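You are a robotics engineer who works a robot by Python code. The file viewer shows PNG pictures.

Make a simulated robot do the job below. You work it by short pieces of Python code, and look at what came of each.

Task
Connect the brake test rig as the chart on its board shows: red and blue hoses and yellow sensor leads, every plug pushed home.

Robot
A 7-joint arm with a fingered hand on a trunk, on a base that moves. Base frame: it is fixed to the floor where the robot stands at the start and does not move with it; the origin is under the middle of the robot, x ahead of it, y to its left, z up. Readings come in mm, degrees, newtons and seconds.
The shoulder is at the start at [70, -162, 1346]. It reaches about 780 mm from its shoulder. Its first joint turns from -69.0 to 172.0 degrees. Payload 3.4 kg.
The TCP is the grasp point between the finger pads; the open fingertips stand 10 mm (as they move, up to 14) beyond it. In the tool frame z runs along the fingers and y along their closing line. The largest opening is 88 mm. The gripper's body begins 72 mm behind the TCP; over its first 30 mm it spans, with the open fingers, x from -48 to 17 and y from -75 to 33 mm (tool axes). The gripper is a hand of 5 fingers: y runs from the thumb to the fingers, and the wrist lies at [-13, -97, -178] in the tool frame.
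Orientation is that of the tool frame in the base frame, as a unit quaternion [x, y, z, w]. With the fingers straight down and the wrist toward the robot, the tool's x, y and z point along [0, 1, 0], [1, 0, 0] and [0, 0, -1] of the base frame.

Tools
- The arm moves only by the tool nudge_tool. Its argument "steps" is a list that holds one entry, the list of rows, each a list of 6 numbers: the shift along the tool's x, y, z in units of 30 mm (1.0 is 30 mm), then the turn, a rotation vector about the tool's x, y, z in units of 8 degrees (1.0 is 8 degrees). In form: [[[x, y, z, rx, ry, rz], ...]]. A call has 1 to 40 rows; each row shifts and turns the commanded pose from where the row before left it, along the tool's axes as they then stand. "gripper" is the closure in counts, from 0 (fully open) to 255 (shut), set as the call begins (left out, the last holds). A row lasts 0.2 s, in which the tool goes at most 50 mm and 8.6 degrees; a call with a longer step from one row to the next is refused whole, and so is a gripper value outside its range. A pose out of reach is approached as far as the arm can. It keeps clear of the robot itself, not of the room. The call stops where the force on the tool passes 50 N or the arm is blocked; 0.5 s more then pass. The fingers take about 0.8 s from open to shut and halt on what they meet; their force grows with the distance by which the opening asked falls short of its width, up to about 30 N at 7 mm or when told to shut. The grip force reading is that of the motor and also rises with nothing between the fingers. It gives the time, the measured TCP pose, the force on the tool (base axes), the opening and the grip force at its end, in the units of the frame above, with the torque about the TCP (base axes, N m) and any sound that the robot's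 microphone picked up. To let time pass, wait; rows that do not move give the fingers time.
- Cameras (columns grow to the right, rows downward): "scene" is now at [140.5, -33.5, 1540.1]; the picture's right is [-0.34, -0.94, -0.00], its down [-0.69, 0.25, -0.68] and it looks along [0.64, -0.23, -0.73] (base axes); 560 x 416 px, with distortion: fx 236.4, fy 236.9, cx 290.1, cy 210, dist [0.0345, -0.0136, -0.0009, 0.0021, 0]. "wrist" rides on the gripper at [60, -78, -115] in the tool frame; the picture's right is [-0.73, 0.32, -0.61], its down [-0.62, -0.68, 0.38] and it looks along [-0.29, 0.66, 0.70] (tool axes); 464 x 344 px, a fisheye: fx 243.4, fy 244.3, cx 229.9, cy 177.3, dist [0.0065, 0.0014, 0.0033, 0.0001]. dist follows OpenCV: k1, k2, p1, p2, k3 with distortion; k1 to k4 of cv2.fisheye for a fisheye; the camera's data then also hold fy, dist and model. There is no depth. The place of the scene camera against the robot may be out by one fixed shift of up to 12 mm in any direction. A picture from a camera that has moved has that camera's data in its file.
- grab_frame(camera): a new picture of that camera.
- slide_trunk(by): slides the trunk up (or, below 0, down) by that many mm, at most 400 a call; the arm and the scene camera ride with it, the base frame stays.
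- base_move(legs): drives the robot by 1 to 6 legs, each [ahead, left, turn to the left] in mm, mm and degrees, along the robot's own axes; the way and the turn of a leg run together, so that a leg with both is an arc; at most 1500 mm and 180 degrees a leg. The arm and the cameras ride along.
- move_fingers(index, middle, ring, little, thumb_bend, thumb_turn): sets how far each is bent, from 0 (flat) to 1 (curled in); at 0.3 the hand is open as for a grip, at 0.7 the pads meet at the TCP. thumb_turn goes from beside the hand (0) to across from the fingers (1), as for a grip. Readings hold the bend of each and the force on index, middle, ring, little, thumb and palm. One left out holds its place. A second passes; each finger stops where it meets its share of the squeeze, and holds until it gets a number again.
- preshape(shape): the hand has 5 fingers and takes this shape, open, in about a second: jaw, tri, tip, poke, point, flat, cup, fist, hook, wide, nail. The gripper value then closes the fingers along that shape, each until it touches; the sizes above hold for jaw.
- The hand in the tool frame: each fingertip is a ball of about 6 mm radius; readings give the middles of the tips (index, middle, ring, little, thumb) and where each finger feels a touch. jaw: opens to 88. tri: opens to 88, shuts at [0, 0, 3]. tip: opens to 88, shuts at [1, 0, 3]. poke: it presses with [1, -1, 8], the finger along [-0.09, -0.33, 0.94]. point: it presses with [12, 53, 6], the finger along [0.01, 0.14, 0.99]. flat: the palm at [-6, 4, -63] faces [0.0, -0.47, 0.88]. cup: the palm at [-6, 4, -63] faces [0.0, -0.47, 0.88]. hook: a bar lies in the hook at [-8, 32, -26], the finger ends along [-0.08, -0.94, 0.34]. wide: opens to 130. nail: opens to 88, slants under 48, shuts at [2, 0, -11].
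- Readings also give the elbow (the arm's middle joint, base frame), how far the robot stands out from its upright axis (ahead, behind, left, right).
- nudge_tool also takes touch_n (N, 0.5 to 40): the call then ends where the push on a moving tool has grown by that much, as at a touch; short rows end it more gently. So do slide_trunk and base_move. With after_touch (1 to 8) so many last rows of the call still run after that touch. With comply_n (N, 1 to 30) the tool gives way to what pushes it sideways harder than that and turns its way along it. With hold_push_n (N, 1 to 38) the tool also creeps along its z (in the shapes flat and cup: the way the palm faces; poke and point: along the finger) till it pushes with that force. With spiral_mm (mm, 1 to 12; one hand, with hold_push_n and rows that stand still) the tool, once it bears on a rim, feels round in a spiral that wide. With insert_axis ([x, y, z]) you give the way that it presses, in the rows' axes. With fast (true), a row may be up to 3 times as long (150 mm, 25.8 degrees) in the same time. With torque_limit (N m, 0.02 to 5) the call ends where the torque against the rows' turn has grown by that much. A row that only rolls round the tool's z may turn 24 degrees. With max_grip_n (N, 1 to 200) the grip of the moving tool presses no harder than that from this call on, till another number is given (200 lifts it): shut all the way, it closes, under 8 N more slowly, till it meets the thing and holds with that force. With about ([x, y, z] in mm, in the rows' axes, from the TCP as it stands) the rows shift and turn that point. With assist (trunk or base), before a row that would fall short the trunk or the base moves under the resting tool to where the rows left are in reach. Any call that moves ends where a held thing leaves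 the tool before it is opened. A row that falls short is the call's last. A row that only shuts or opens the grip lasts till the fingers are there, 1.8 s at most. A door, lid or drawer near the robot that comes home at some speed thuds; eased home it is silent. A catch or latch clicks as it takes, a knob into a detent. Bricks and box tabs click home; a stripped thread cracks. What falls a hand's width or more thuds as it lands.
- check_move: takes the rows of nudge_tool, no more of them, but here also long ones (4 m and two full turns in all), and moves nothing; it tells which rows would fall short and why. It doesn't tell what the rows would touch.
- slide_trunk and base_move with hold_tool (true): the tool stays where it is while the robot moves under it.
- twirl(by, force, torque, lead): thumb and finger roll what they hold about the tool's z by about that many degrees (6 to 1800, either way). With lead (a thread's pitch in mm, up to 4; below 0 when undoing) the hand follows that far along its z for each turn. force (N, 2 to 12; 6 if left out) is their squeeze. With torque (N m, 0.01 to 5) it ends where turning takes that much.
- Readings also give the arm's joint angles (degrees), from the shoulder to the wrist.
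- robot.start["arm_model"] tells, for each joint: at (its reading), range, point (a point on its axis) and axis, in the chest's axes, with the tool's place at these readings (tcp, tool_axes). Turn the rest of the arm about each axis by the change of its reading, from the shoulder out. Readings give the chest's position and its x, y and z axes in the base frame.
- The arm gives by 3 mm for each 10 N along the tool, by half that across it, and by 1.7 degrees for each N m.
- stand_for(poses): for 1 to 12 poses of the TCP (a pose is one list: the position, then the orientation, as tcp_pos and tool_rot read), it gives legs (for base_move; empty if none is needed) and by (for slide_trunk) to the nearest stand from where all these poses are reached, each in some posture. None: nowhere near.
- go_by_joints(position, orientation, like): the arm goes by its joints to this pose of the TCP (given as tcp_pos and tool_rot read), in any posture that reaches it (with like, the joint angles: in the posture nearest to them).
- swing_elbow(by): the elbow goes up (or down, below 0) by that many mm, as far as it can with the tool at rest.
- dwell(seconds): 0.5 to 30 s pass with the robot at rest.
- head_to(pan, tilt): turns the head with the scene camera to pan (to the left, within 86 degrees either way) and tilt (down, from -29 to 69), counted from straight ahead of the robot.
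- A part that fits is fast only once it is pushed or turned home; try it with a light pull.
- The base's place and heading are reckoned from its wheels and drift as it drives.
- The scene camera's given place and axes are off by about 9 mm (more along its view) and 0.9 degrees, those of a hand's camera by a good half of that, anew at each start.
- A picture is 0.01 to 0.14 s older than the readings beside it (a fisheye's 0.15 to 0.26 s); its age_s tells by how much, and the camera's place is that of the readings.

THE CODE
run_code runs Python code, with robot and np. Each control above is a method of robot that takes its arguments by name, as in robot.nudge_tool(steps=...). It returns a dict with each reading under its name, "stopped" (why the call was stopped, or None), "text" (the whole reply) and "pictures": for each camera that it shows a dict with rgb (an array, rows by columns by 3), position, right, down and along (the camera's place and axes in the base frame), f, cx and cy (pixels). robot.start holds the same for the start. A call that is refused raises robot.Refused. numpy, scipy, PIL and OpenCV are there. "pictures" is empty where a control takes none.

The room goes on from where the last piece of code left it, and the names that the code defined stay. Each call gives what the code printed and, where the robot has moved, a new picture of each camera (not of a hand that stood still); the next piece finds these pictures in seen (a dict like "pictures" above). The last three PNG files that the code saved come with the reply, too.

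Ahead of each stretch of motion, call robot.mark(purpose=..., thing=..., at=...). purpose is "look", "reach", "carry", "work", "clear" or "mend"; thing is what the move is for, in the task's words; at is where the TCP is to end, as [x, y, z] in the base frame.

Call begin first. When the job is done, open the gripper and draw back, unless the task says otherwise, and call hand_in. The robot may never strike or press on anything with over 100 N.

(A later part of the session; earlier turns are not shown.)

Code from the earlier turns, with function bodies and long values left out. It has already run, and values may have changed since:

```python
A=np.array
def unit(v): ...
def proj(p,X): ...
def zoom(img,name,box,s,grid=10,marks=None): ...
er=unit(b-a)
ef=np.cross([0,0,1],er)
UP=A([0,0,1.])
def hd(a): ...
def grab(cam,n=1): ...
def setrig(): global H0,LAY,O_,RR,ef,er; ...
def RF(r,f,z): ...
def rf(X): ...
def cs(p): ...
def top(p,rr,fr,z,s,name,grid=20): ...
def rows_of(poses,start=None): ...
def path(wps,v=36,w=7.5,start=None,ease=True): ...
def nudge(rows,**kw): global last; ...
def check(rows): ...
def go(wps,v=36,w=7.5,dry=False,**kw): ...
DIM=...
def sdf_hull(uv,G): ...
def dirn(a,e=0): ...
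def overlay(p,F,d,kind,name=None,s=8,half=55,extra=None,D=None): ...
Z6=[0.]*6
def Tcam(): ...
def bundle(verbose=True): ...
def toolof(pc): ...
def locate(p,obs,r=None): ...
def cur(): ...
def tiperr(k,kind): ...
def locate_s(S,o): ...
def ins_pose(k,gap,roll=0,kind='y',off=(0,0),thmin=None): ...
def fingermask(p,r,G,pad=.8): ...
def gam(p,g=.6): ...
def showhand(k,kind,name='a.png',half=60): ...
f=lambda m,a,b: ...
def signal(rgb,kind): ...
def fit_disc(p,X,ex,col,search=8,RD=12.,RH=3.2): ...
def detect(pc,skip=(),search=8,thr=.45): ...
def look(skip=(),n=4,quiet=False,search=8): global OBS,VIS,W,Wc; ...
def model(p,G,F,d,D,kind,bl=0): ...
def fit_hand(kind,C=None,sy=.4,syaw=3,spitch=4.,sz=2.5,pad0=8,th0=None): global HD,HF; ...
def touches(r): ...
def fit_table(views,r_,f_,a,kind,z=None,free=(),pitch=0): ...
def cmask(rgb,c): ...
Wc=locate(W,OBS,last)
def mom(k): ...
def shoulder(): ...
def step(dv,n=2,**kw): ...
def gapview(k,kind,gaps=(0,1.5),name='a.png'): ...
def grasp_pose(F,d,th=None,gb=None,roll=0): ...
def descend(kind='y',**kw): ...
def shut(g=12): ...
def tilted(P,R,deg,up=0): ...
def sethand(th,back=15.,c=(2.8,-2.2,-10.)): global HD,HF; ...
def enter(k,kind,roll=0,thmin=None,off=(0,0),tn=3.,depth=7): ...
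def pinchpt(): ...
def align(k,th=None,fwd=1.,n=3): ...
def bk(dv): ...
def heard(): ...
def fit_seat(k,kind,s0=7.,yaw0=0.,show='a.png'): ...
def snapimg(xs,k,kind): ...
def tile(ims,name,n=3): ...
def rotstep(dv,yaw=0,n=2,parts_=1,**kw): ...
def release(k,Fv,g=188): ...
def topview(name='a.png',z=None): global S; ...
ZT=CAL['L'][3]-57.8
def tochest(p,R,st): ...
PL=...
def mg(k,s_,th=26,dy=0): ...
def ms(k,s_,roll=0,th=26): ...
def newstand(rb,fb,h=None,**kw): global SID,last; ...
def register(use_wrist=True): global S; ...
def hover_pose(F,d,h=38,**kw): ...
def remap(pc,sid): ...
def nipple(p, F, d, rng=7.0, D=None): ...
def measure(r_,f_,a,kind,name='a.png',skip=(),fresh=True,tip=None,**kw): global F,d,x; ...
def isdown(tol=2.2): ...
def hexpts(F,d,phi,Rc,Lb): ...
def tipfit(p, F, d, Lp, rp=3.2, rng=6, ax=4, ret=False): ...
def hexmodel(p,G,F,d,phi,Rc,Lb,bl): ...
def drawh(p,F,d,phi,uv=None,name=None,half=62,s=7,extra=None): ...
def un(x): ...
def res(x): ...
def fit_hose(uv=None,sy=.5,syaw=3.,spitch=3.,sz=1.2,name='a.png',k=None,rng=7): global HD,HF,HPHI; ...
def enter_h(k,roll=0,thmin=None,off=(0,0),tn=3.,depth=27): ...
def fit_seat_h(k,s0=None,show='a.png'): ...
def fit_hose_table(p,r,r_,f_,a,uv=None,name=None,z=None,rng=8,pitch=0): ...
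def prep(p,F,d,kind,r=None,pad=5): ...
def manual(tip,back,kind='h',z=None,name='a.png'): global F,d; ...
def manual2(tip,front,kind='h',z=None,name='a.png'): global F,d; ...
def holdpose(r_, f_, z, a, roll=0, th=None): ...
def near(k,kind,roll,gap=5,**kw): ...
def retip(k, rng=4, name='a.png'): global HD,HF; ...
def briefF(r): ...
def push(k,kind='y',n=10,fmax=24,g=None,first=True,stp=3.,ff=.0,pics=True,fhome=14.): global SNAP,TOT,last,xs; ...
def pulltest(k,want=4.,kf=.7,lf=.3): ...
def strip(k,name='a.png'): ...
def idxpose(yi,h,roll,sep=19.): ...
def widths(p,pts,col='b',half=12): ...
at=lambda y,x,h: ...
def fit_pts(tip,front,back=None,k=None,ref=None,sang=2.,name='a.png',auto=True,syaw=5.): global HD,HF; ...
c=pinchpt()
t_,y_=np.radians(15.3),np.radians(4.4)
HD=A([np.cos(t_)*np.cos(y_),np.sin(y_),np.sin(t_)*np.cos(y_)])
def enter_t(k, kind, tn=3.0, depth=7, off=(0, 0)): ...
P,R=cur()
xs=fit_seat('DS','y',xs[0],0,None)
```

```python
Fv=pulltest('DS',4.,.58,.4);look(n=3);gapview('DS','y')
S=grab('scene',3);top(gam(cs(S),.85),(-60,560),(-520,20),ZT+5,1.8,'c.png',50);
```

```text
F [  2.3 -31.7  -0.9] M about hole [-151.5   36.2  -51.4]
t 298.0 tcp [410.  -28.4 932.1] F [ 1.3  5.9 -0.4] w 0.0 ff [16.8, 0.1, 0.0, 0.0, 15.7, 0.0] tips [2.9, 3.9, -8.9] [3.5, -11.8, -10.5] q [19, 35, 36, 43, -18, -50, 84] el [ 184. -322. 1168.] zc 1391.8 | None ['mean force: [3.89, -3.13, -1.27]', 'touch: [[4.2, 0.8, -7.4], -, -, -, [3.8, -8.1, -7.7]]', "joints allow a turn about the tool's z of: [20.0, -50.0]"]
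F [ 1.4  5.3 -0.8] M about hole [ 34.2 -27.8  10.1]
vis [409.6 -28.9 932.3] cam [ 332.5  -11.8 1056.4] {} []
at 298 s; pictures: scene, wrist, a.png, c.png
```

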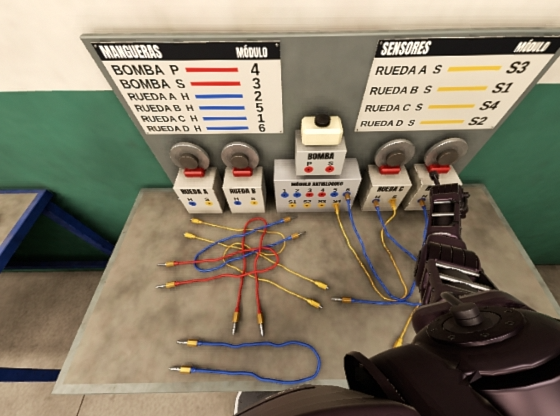

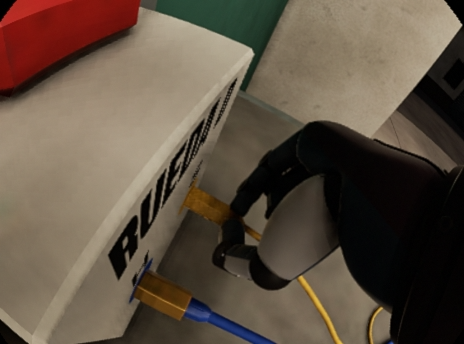

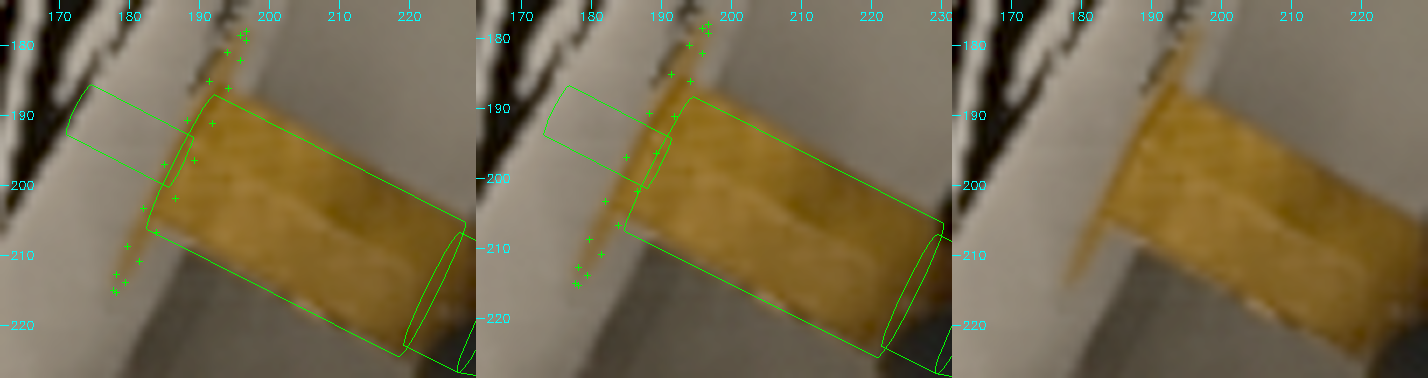

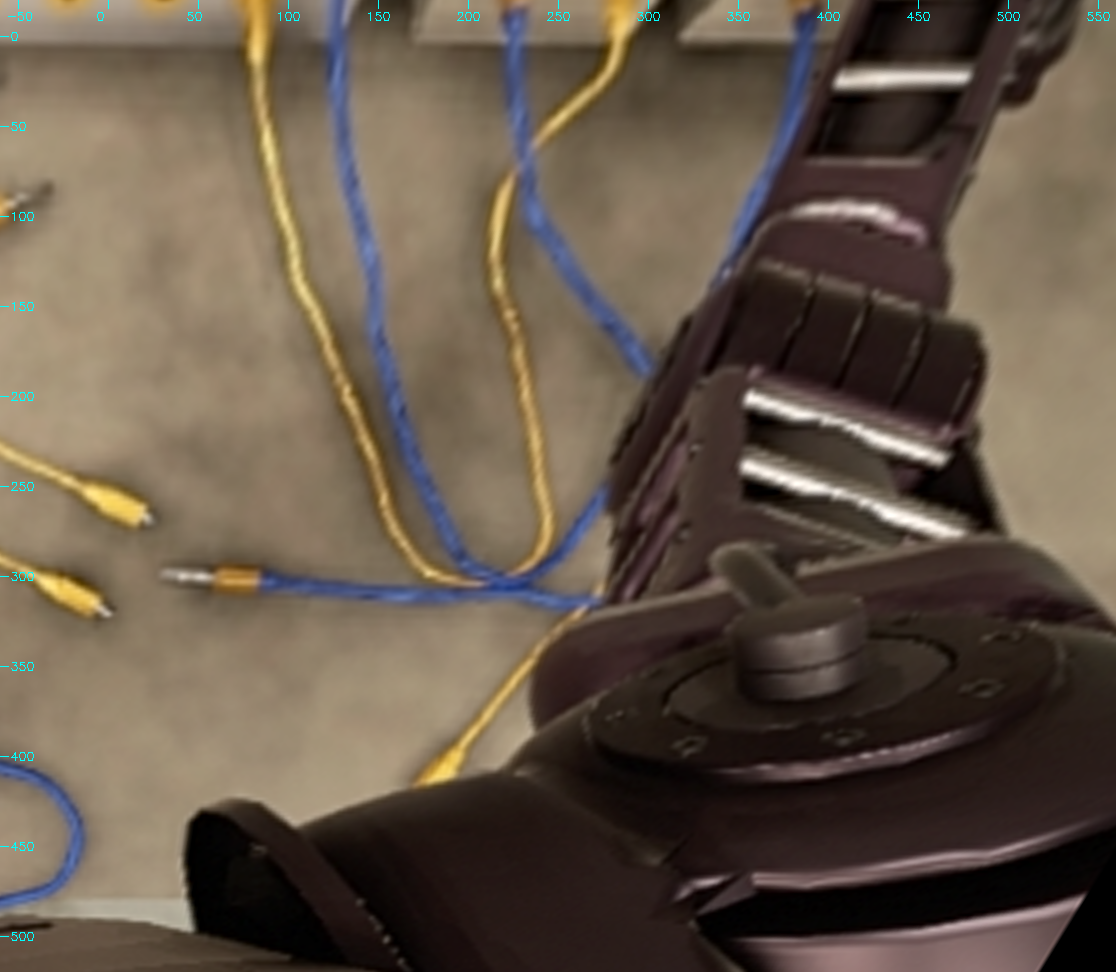

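```python
PL['B4a']=(60,-302,88);PL['Y4a']=(168,-415,132)
import time;t0=time.time()
keys=['Y4a','B4a','Y1a','Y1b','Y2a','Y2b','B1a','B1b','B2b','R1a','R1b','R2a','R2b']
print(' '*22+' '.join('%4s'%k for k in keys))
for s_ in[(-77,-610,21,1392),(-200,-610,21,1392),(-310,-610,0,1392),(-310,-610,21,1392),(-310,-610,45,1392),(-310,-610,70,1392),(-310,-610,21,1320),(-310,-610,45,1320),(-310,-610,45,1440),(-310,-700,45,1392)]:
    print('%-22s'%str(s_)+' '.join('%4d'%mg(k,s_) for k in keys))
print()
for s_ in[(-310,-610,0,1392),(-310,-610,21,1392),(-310,-610,45,1392),(-310,-610,70,1392)]:
    print(s_)
    for k in['AH','AS','BH','BS','S1','S2','S3','1','2','3','4','5','P','S']: print('  ',k,[ms(k,s_,ro) for ro in(-15,0,15,30,45)],end='')
    print()
print(time.time()-t0)
top(gam(cs(S),.85),(-560,140),(-520,20),ZT+5,2,'a.png',50);
```

```text
Y4a  B4a  Y1a  Y1b  Y2a  Y2b  B1a  B1b  B2b  R1a  R1b  R2a  R2b
(-77, -610, 21, 1392)   18   29   -1   -1    1    6   -1   -1   -1   -1   -1   57   56
(-200, -610, 21, 1392)   1   31   23   38    4    9   38   35   -1   40   42   53   53
(-310, -610, 0, 1392)   -1   44   -1   -1   -1   -1   33   33   -1   47   50   41   26
(-310, -610, 21, 1392)  -1   40   49   44    2   12   31   33   -1   48   44   52   36
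(-310, -610, 45, 1392)  -1   19   50   46   12   27   25   22    6   43   36   25   20
(-310, -610, 70, 1392)  -1   -1   48   42    8    4   13   11   10   33   26   12    7
(-310, -610, 21, 1320)  -1   22   34   25   -1    1   13   15   -1   26   28   35   37
(-310, -610, 45, 1320)  -1   16   30   25   10    2   13   14   -1   26   19   15    9
(-310, -610, 45, 1440)  -1   -1   50   55    8   22   27   24   -1   55   49   34   28
(-310, -700, 45, 1392)  -1   13   40   53   -1    3   30   27   -1   54   46   29   14

(-310, -610, 0, 1392)
   AH [-1, -1, -1, -1, -1]   AS [-1, -1, -1, -1, 12]   BH [-1, -1, 9, 16, 25]   BS [-1, 2, 9, 18, 29]   S1 [15, 21, 25, 33, 37]   S2 [19, 31, 30, 37, 29]   S3 [18, 30, 33, 29, 14]   1 [-1, 3, 11, 21, 34]   2 [8, 10, 17, 26, 39]   3 [19, 17, 21, 32, 45]   4 [29, 27, 26, 38, 38]   5 [34, 32, 32, 40, 28]   P [-1, -1, 5, 23, 35]   S [11, 2, 15, 27, 40]
(-310, -610, 21, 1392)
   AH [-1, -1, 0, 4, 14]   AS [-1, -1, -1, 4, 14]   BH [-1, -1, 0, 8, 20]   BS [-1, 4, 5, 12, 25]   S1 [30, 29, 29, 30, 44]   S2 [36, 35, 33, 36, 45]   S3 [42, 42, 40, 45, 34]   1 [16, 13, 10, 20, 31]   2 [26, 21, 18, 25, 38]   3 [30, 29, 26, 30, 45]   4 [35, 33, 33, 37, 51]   5 [41, 39, 37, 45, 42]   P [13, 5, 11, 23, 36]   S [27, 25, 21, 33, 47]
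(-310, -610, 45, 1392)
   AH [-1, -1, 4, 10, 16]   AS [-1, -1, 4, 10, 16]   BH [9, 9, 9, 10, 21]   BS [21, 23, 21, 17, 28]   S1 [39, 38, 32, 35, 37]   S2 [45, 46, 30, 36, 38]   S3 [49, 47, 35, 37, 31]   1 [31, 31, 21, 25, 32]   2 [35, 37, 17, 24, 28]   3 [40, 38, 21, 25, 27]   4 [47, 34, 24, 27, 29]   5 [53, 35, 27, 29, 30]   P [38, 20, 2, 7, 12]   S [39, 14, 6, 11, 12]
(-310, -610, 70, 1392)
   AH [25, 27, 27, 24, 43]   AS [31, 29, 24, 30, 39]   BH [34, 27, 23, 18, 25]   BS [34, 27, 14, 41, 26]   S1 [40, 31, 42, 43, 37]   S2 [42, 37, 47, 43, 26]   S3 [41, 43, 38, 25, -1]   1 [27, 30, 16, 33, 20]   2 [29, 37, 17, 20, 22]   3 [29, 20, 21, 21, 23]   4 [34, 36, 32, 23, 27]   5 [38, 32, 27, 31, -1]   P [2, -1, 3, 4, 5]   S [7, 6, 7, 5, 13]
0.8368277549743652
at 298 s; pictures: a.png
```

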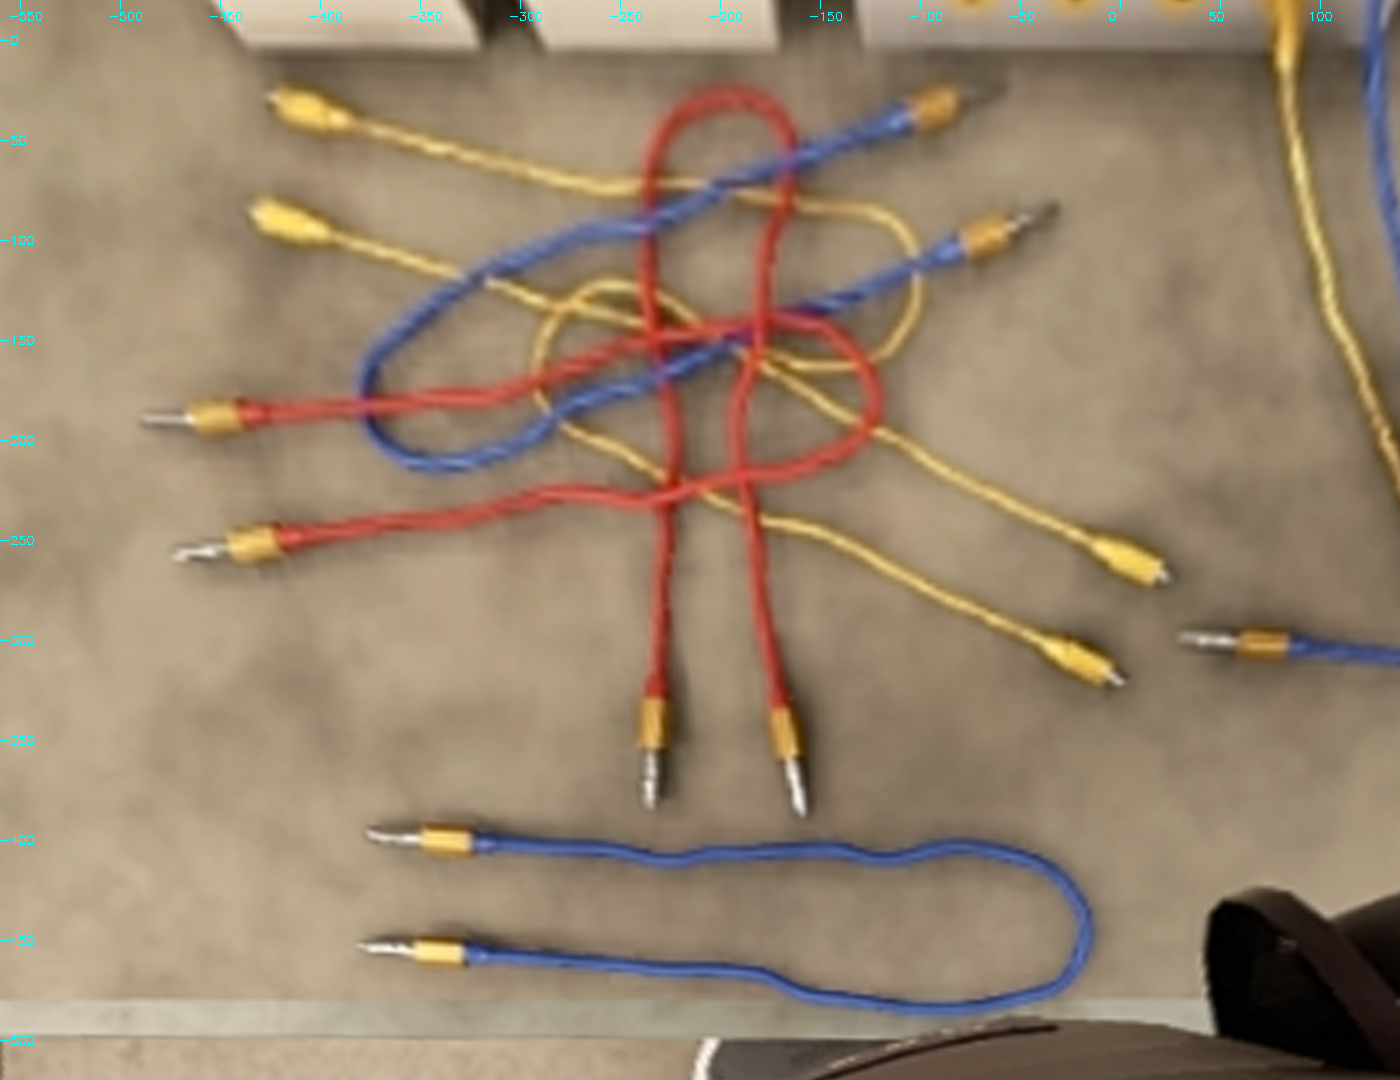

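```python
TH=31;GB=27
F=RF(170,-417,ZT+6);d=hd(135);hp,Rg=hover_pose(F,d,h=42);P,R=cur();up=unit(-R[:,2]+ef*(R[:,2]@ef))
wps=[(P+up*26-ef*14,R),holdpose(385,-130,990,15,0,26),holdpose(300,-280,990,68,0,28),holdpose(215,-375,960,117),(hp,Rg)]
t=go(wps,v=36,w=7.5,dry=True)
if t.startswith('every'):
    release('DS',Fv,188)
    robot.mark(purpose='reach',thing='other plug of the yellow lead on D S',at=grasp_pose(F,d)[0].tolist())
    go(wps,v=36,w=7.5);look()
    S=grab('scene',3);top(gam(cs(S),.85),(-60,560),(-520,20),ZT+5,1.8,'c.png',50);
    measure(170,-417,135,'y',fresh=False)
```

```text
CHECK 21 every row is in reach

t 299.7 tcp [409.3 -30.9 931.1] F [ 0.5  0.5 -0.2] w 22.9 ff [0.1, 0.0, 0.0, 0.1, 0.1, 0.1] tips [1.7, 18.7, -10.2] [1.6, -20.2, -11.2] q [20, 35, 36, 42, -18, -49, 84] el [ 182. -323. 1171.] zc 1392.3 | None ["joints allow a turn about the tool's z of: [20.0, -50.0]"]
t 305.2 tcp [ 198.8 -400.   921. ] F [0.8 0.6 0.3] w 23.2 ff [0.0, 0.0, 0.1, 0.1, 0.1, 0.0] tips [2.0, 16.7, -10.2] [1.6, -20.2, -11.2] q [-52, 30, 33, 89, 102, -71, -69] el [ 268. -604. 1213.] zc 1393.7 | None ["joints allow a turn about the tool's z of: [100.0, -110.0]"]
vis [ 200.2 -401.5  920.3] cam [ 260.1 -450.8 1045.2] {'AH': [0.0, 0.0], 'AS': [0.1, 0.1], 'BH': [0.1, 0.1], 'BS': [0.1, 0.1], '1': [0.1, -0.0], '2': [0.0, 0.0], '3': [0.0, -0.0], '4': [-0.0, -0.0], '5': [-0.0, -0.0], 'S1': [-0.1, -0.1], 'S2': [-0.1, -0.0], 'S3': [-0.1, -0.1]} []
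plug [174.48, -422.02, 139.37, 886.8, 0.0, 1.01] rms 0.139
grip point in tool [-12.3   5.7  31.7] [85.6 -7.  51.3]
at 305 s; pictures: scene, wrist, c.png, a.png
```

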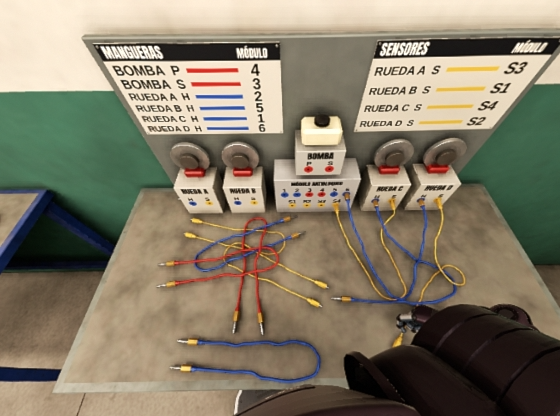

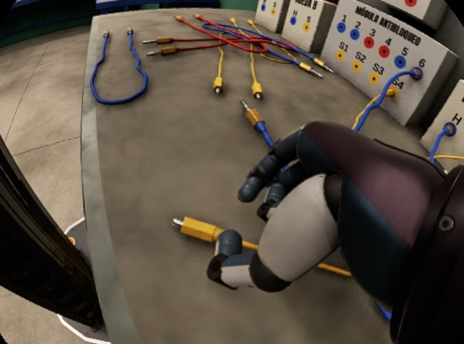

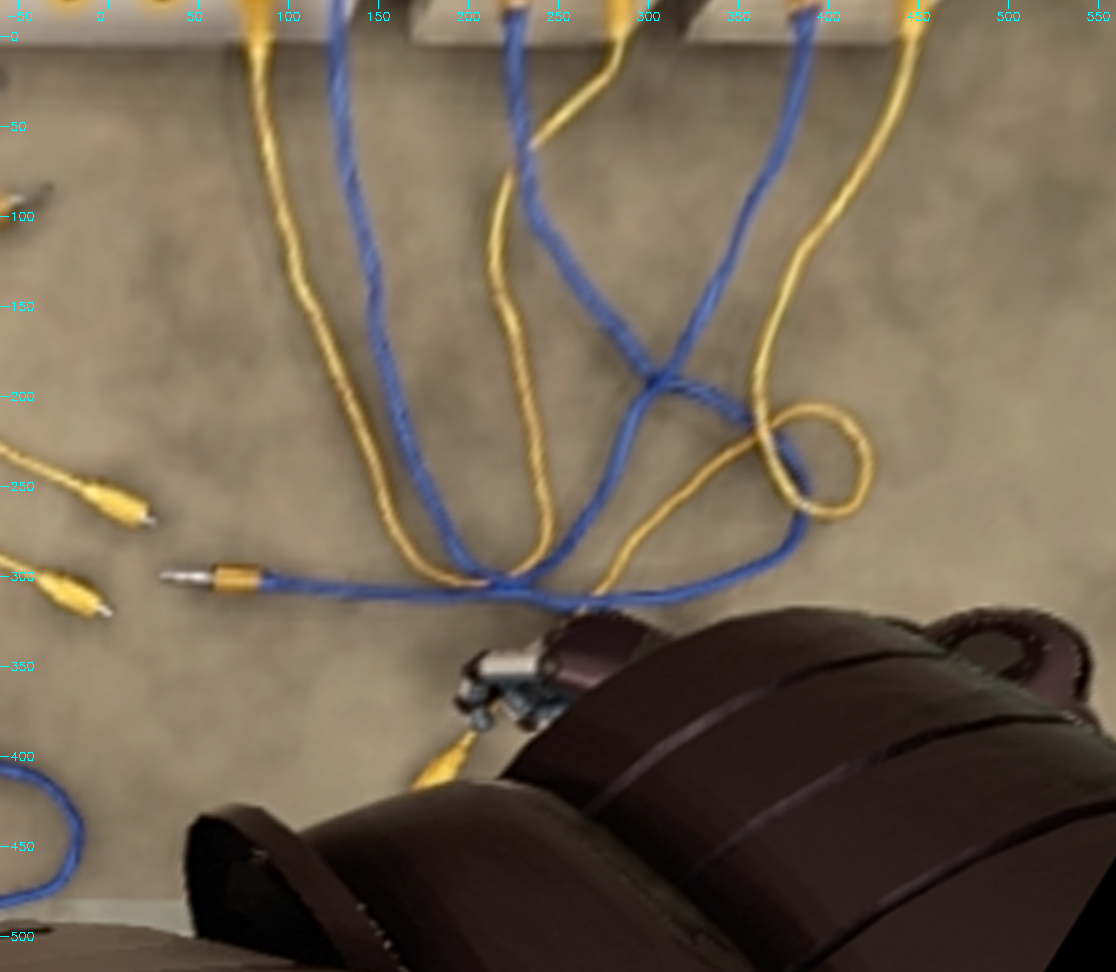

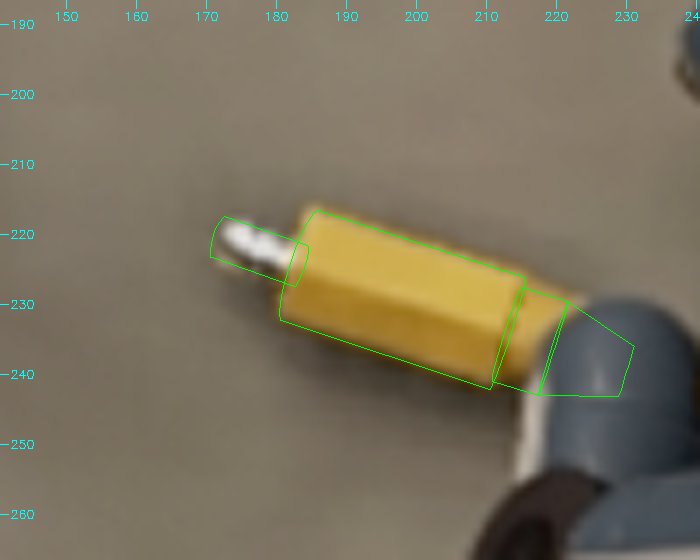

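```python
descend('y');ok=isdown();print(ok)
if ok:
    shut(15);look(quiet=True);P,R=cur();HF,HD=R.T@(F-P),R.T@d;REF=(HF.copy(),HD.copy());fit_hand('y');showhand('S2','y')
else: overlay(gam(Wc,.7),F,d,'y','a.png')
```

```text
t 308.0 tcp [ 188.7 -405.3  877.2] F [-0.6 -0.2  2.4] w 23.3 ff [1.9, 0.0, 0.0, 0.0, 0.1, 0.0] tips [2.4, 16.7, -11.5] [1.6, -20.2, -11.2] q [-46, 32, 24, 80, 102, -69, -76] el [ 262. -579. 1195.] zc 1392.3 | stopped in row 11: the force on the tool changed by as much as was asked; the commanded pose now lies on the row's line, as far along as the tool got ['touch: [[-1.4, 13.0, -4.3], -, -, -, -]', "joints allow a turn about the tool's z of: [110.0, -100.0]", "stopped in row 11: the force on the tool changed by as much as was asked; the commanded pose now lies on the row's line, as far along as the tool got"]
tips over bench 5.9 grip point in tool [  1.    0.3 -11.5]
True
t 310.7 tcp [ 188.9 -404.7  876.8] F [ 1.9 -1.8  4.2] w 4.3 ff [15.4, 0.0, 0.1, 0.0, 16.1, 0.0] tips [3.3, 5.1, -9.4] [2.9, -12.3, -12.4] q [-45, 32, 24, 80, 102, -69, -76] el [ 264. -582. 1195.] zc 1392.4 | None ['mean force: [-0.61, -0.93, 4.27]', 'touch: [[4.1, 3.1, -6.5], -, -, -, [3.5, -8.1, -8.2]]', "joints allow a turn about the tool's z of: [110.0, -100.0]"]
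in hand F [27.6 -2.8  2.5] pitch 29.8 yaw 0.6 pinch [  4.2  -3.1 -10.8] back 26.9 tip [35.8 -2.7  7.2] bl 1.3 rms 0.11
at 311 s; pictures: scene, wrist, a.png
```

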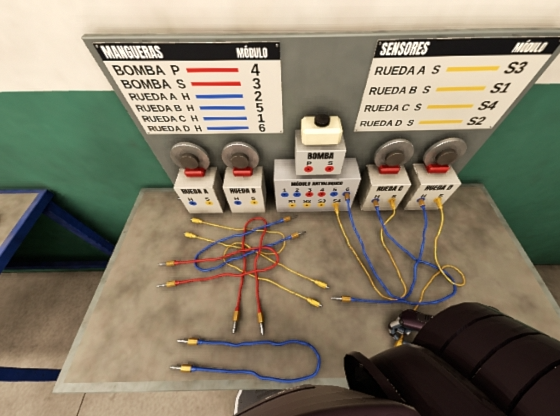

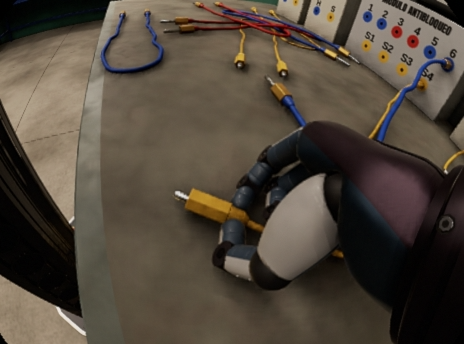

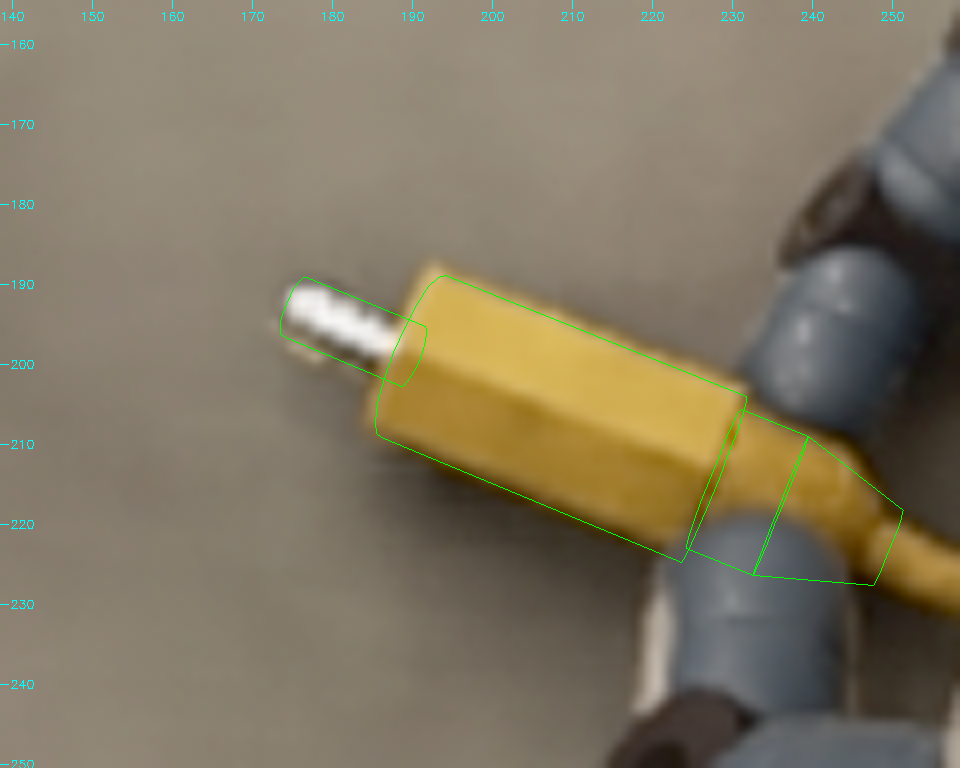

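```python
P,R=cur();pt,Rt=ins_pose('S2',14,35,'y');print(rf(pt))
robot.mark(purpose='carry',thing='yellow lead plug to S2',at=pt.tolist())
ps=[(P+UP*h,R) for h in(1,2.2,3.7,6,10)]
ps+=path([holdpose(140,-375,925,108),holdpose(70,-300,950,66,10),holdpose(15,-195,950,28,25)],v=36,w=7.5,start=ps[-1],ease=True)
rest=path([(pt,Rt)],v=20,w=5,start=ps[-1])
print(check(rows_of(ps+rest))[:300])
rows=rows_of(ps);t=check(rows);print(len(rows),t[:30])
if t.startswith('every'):
    nudge(rows+[Z6]);look();fit_hand('y');showhand('S2','y')
    S=grab('scene',3);top(gam(cs(S),.85),(-60,560),(-520,20),ZT+5,1.8,'c.png',50);
```

```text
[-29.1 -48.6 907.1]
would fall short: row 19, 20, 21, 22, 23, 24, 25, 26, 27, 28, 29, 30, 31 (row 19: joint 5 at its end (1 is at the shoulder); short by 17.0 mm and 6.0 degrees; another posture of the arm reaches the last pose; with assist the robot looks for a place from which the rows are in reach)
fingertips at the
22 would fall short: row 19, 20,
at 311 s; pictures: scene, wrist
```

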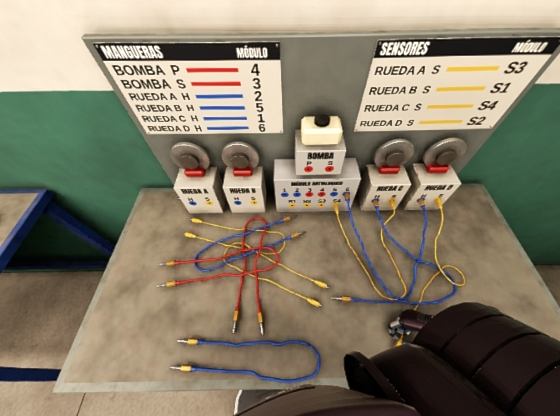

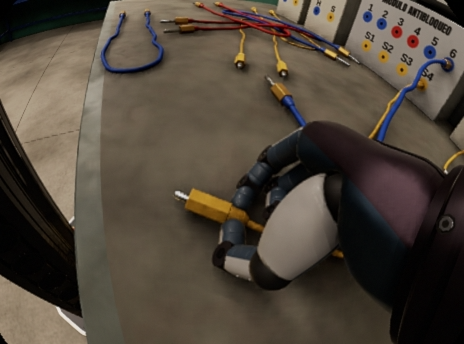

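```python
P,R=cur();ps0=[(P+UP*h,R) for h in(1,2.2,3.7,6,10)]
cands={'a':[holdpose(185,-340,945,90),holdpose(160,-250,975,38,8),holdpose(75,-180,970,12,25)],
'b':[holdpose(170,-345,940,95),holdpose(125,-260,965,45,10),holdpose(50,-180,960,15,27)],
'c':[holdpose(155,-355,935,98),holdpose(100,-275,958,50,10),holdpose(35,-185,955,18,27)]}
for k,w in cands.items():
    ps=ps0+path(w,v=36,w=7.5,start=ps0[-1]);rest=path([(pt,Rt),(pt+ef*26,Rt)],v=20,w=5,start=ps[-1]);print(k,len(ps),len(rest),check(rows_of(ps+rest))[:260].split('fingertips')[0])
```

```text
a 24 11 would fall short: row 19 (row 19: the arm would meet the robot's body; short by 6.0 mm and 3.0 degrees; another posture of the arm reaches the last pose; with assist the robot looks for a place from which the rows are in reach)

b 24 11 would fall short: row 19 (row 19: the arm would meet the robot's body; short by 8.0 mm and 3.0 degrees; another posture of the arm reaches the last pose; with assist the robot looks for a place from which the rows are in reach)

c 23 10 would fall short: row 19, 20, 21, 22, 23, 25, 26, 27, 28, 29, 30, 31, 32, 33 (row 19: joint 5 at its end (1 is at the shoulder); short by 4.0 mm and 1.0 degrees; another posture of the arm reaches the last pose; with assist the robot looks for a place from whi
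at 311 s; pictures: scene, wrist
```

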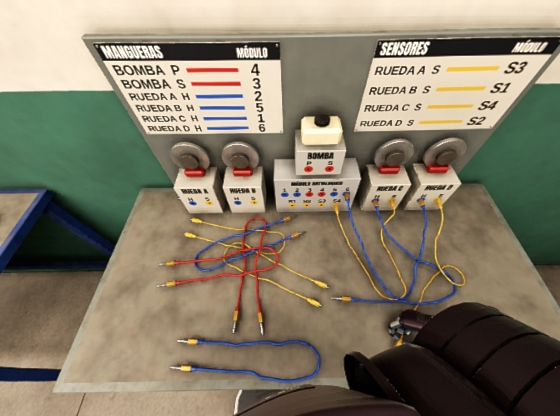

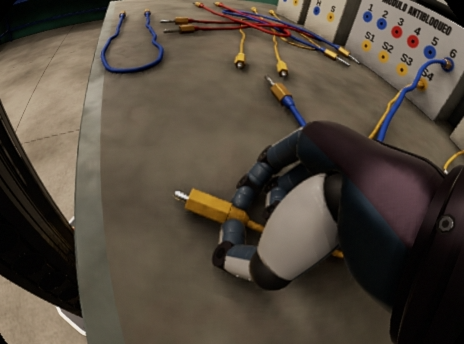

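```python
cands={'a':[holdpose(175,-310,945,92,0,29),holdpose(140,-200,968,45,10,27),holdpose(55,-150,958,16,27,27)],
'b':[holdpose(165,-315,940,95,3,29),holdpose(115,-215,958,50,15,27),holdpose(40,-155,950,19,30,27)],
'c':[holdpose(155,-320,935,98,5,29),holdpose(95,-225,950,55,20,27),holdpose(30,-155,945,22,33,27)]}
ok={}
for k,w in cands.items():
    ps=ps0+path(w,v=36,w=7.5,start=ps0[-1]);rest=path([(pt,Rt),(pt+ef*26,Rt)],v=20,w=5,start=ps[-1]);t=check(rows_of(ps+rest));print(k,len(ps),len(rest),t[:260].split('fingertips')[0]);ok[k]=(t.startswith('every'),ps)
```

```text
a 24 9 every row is in reach

b 23 9 every row is in reach

c 23 9 every row is in reach
at 311 s; pictures: scene, wrist
```

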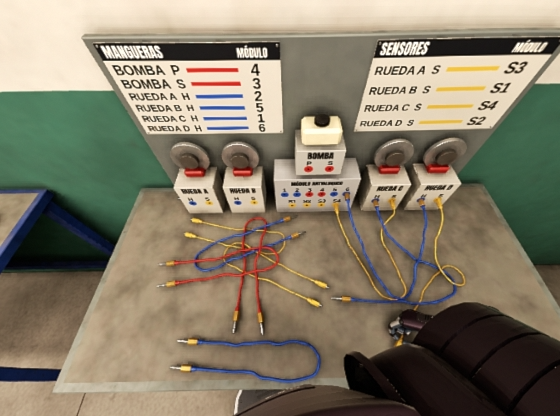

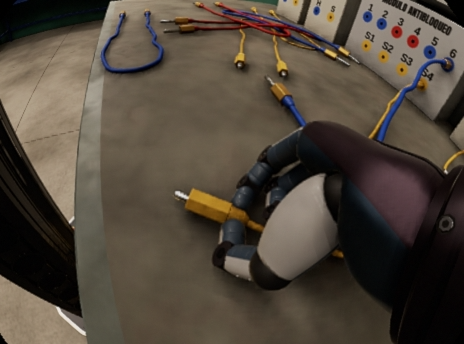

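```python
w=[holdpose(155,-320,937,98,5,29),holdpose(95,-225,955,55,20,27),holdpose(22,-152,950,21,33,27)]
ps=ps0+path(w,v=36,w=7.5,start=ps0[-1]);rest=path([(pt,Rt),(pt+ef*26,Rt)],v=20,w=5,start=ps[-1]);t=check(rows_of(ps+rest));print(t[:200])
if t.startswith('every'):
    nudge(rows_of(ps)+[Z6]);look();fit_hand('y');showhand('S2','y')
    S=grab('scene',3);top(gam(cs(S),.85),(-60,560),(-520,20),ZT+5,1.8,'c.png',50);
```

```text
every row is in reach
fingertips at the last pose, as now bent (base frame): [[870.0, -258.0, 910.0], [841.0, -256.0, 938.0], [828.0, -249.0, 937.0], [819.0, -243.0, 937.0], [874.0, -245.0, 922.0]]
t 316.6 tcp [  13.8 -151.1  939. ] F [ 0.6 -0.8 -0.7] w 3.8 ff [6.3, 0.0, 0.0, 0.0, 6.4, 0.0] tips [3.3, 5.1, -9.4] [2.5, -10.6, -11.4] q [-10, 12, 9, 111, 8, -81, 101] el [ 117. -488. 1093.] zc 1392.1 | None ['touch: [[2.7, 3.1, -9.0], -, -, -, [3.0, -7.5, -8.6]]', "joints allow a turn about the tool's z of: [0.0, -360.0]"]
vis [  13.8 -150.1  939.9] cam [  15.9 -147.9 1086.9] {'3': [-0.1, 0.1], '4': [0.0, -0.1], '5': [0.0, 0.1], 'S1': [0.1, -0.0], 'S2': [-0.0, 0.0], 'S3': [0.0, -0.0]} []
in hand F [28.7 -3.4  1.6] pitch 22.2 yaw -1.8 pinch [ 2.8 -2.5 -9. ] back 28.0 tip [37.5 -3.6  5.2] bl 0.6 rms 0.10
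at 317 s; pictures: scene, wrist, a.png, c.png
```

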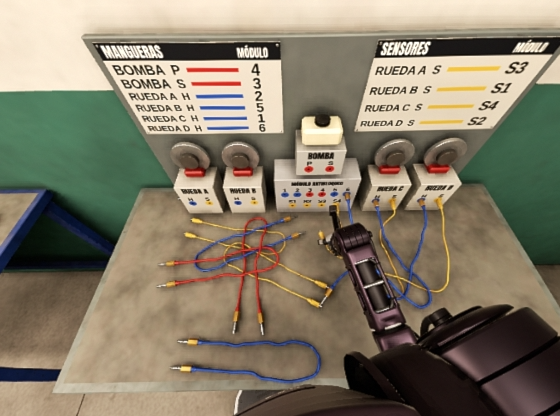

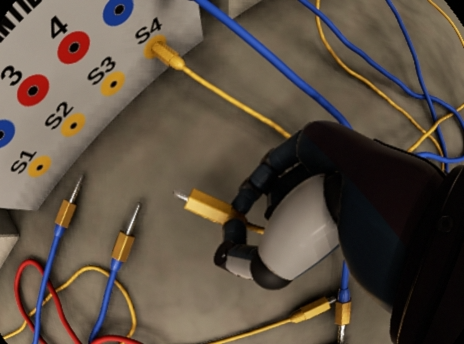

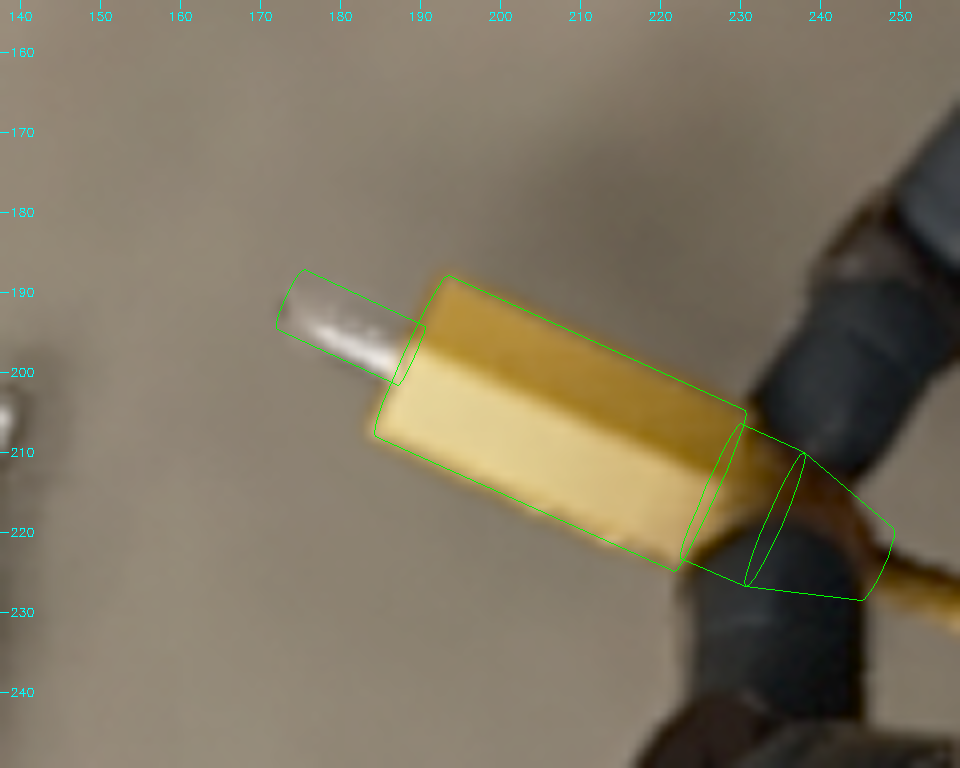

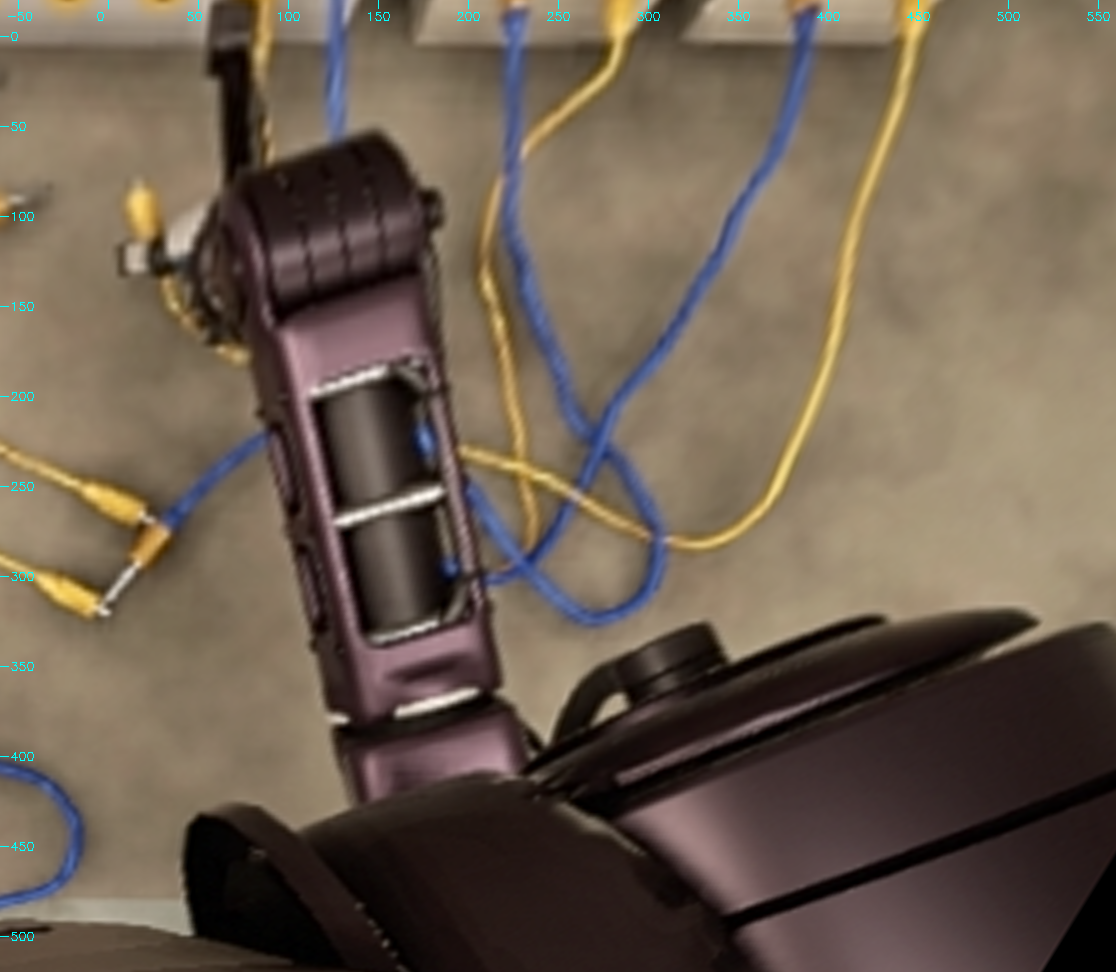

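```python
TH=26
pt,Rt=ins_pose('S2',15,37,'y',thmin=25)
go([holdpose(-12,-92,932,7,36,26),(pt,Rt)],v=18,w=4);look();fit_hand('y');tiperr('S2','y');showhand('S2','y')
P,R=cur();S=grab('scene',4);c=proj(cs(S),RF(*LAY['S2']));zoom(gam(S,.8)['rgb'],'b.png',[c[0]-30,c[1]-20,c[0]+30,c[1]+30],14,marks=[c,proj(cs(S),P+R@HF),proj(cs(S),P+R@(HF-HD*23))]);
```

```text
t 318.6 tcp [-27.9 -51.6 907.8] F [ 1.8 -0.4  0.2] w 3.5 ff [6.7, 0.1, 0.1, 0.0, 6.9, 0.0] tips [3.3, 5.1, -9.4] [2.5, -10.6, -11.4] q [11, 12, -2, 83, 3, -78, 129] el [  73. -383. 1102.] zc 1392.9 | None ['touch: [[3.0, 2.6, -8.5], -, -, -, [3.2, -6.6, -8.6]]', "joints allow a turn about the tool's z of: [50.0, -360.0]"]
vis [-27.9 -51.2 908.3] cam [ -13.5  -42.8 1054.4] {'1': [0.1, -0.1], 'S1': [-0.2, 0.1], 'S2': [-0.0, 0.1], 'S3': [0.2, -0.1]} []
in hand F [28.9 -4.   1.3] pitch 21.3 yaw -3.4 pinch [ 2.7 -2.3 -8.9] back 28.1 tip [37.7 -4.5  4.8] bl 0.5 rms 0.09
tip-socket [1.28, -14.87, 1.4] yaw -0.7 pitch 3.9
at 319 s; pictures: scene, wrist, a.png, b.png
```

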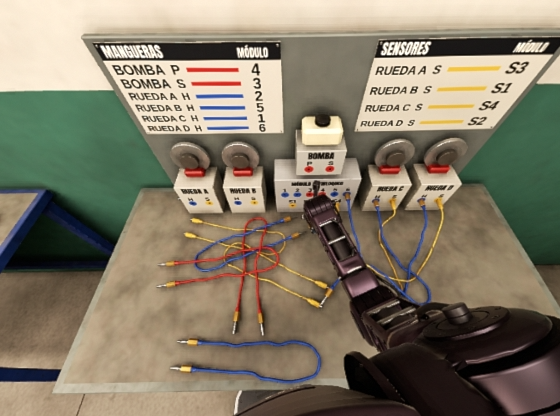

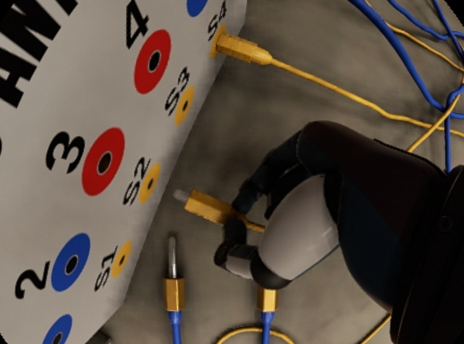

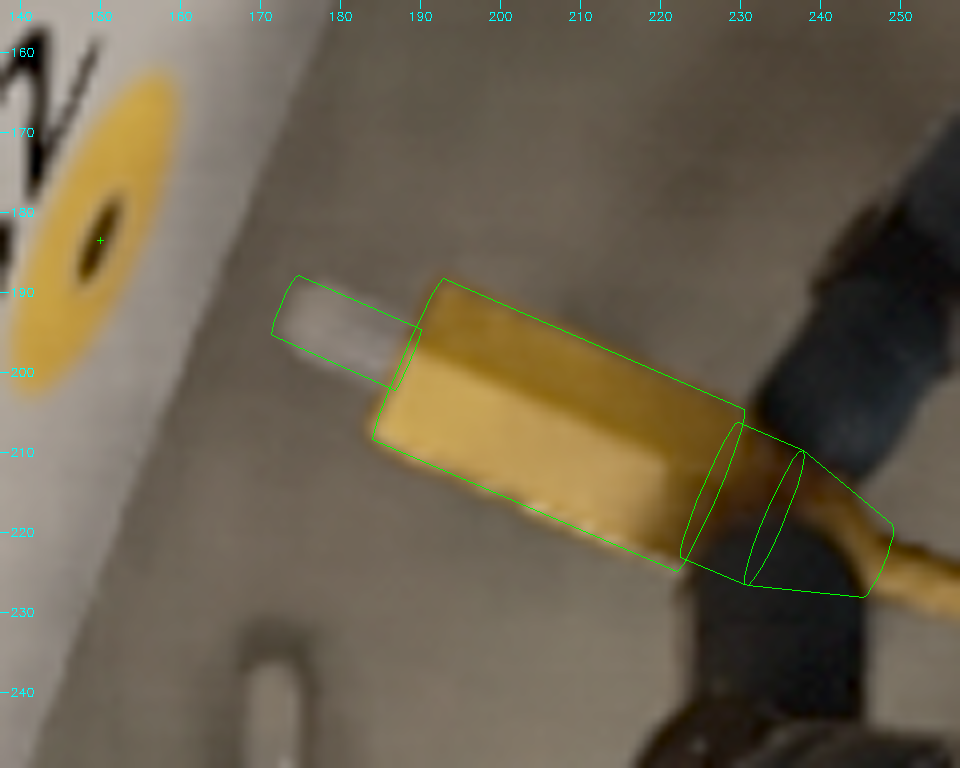

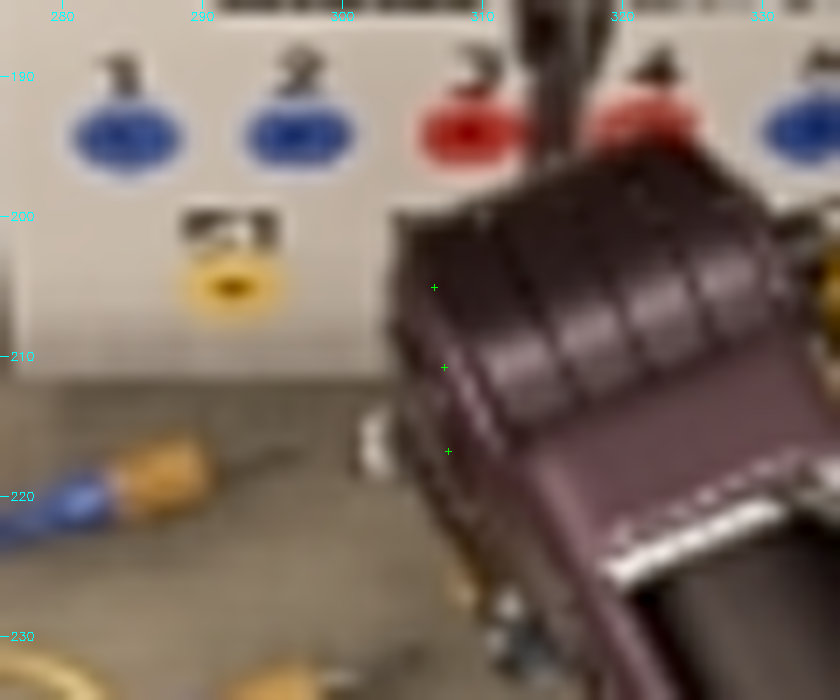

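```python
enter_t('S2','y',tn=3.5);mom('S2');look();tiperr('S2','y');xs=fit_seat('S2','y',8,0);P,R=cur();print('pinch',rf(P+R@pinchpt())-LAY['S2'])
```

```text
tip-socket [1.28, -14.87, 1.4] yaw -0.7 pitch 3.9
t 321.1 tcp [-28.8 -36.5 904.9] F [ 2.  -1.8 -1.3] w 3.1 ff [12.6, 0.0, 0.0, 0.1, 8.7, 0.0] tips [5.8, 6.8, -10.6] [1.9, -11.1, -10.6] q [14, 12, -2, 78, 3, -76, 128] el [  69. -370. 1106.] zc 1392.9 | stopped in row 10: the force on the tool changed by as much as was asked; the commanded pose now lies on the row's line, as far along as the tool got ['touch: [[8.0, 2.4, -5.2], -, -, -, [4.9, -7.4, -7.2]]', "joints allow a turn about the tool's z of: [10.0, -180.0]", "stopped in row 10: the force on the tool changed by as much as was asked; the commanded pose now lies on the row's line, as far along as the tool got"]
F [ 2.  -1.8 -1.3] M about hole [-30.3 -31.5  49.8]
vis [-28.4 -36.1 905.9] cam [ -13.9  -27.6 1052. ] {'2': [-0.0, -0.0], '4': [0.0, 0.0]} []
tip-socket [0.95, 0.23, -1.1] yaw -1.0 pitch 3.8
seat: out 8.7 yaw 4.6 pitch 6.7 (kin yaw 3.2) lat -2.0 grip back 30.2 rms 0.15
pinch [  0.3 -37.7  -3.6]
at 321 s; pictures: scene, wrist, a.png
```

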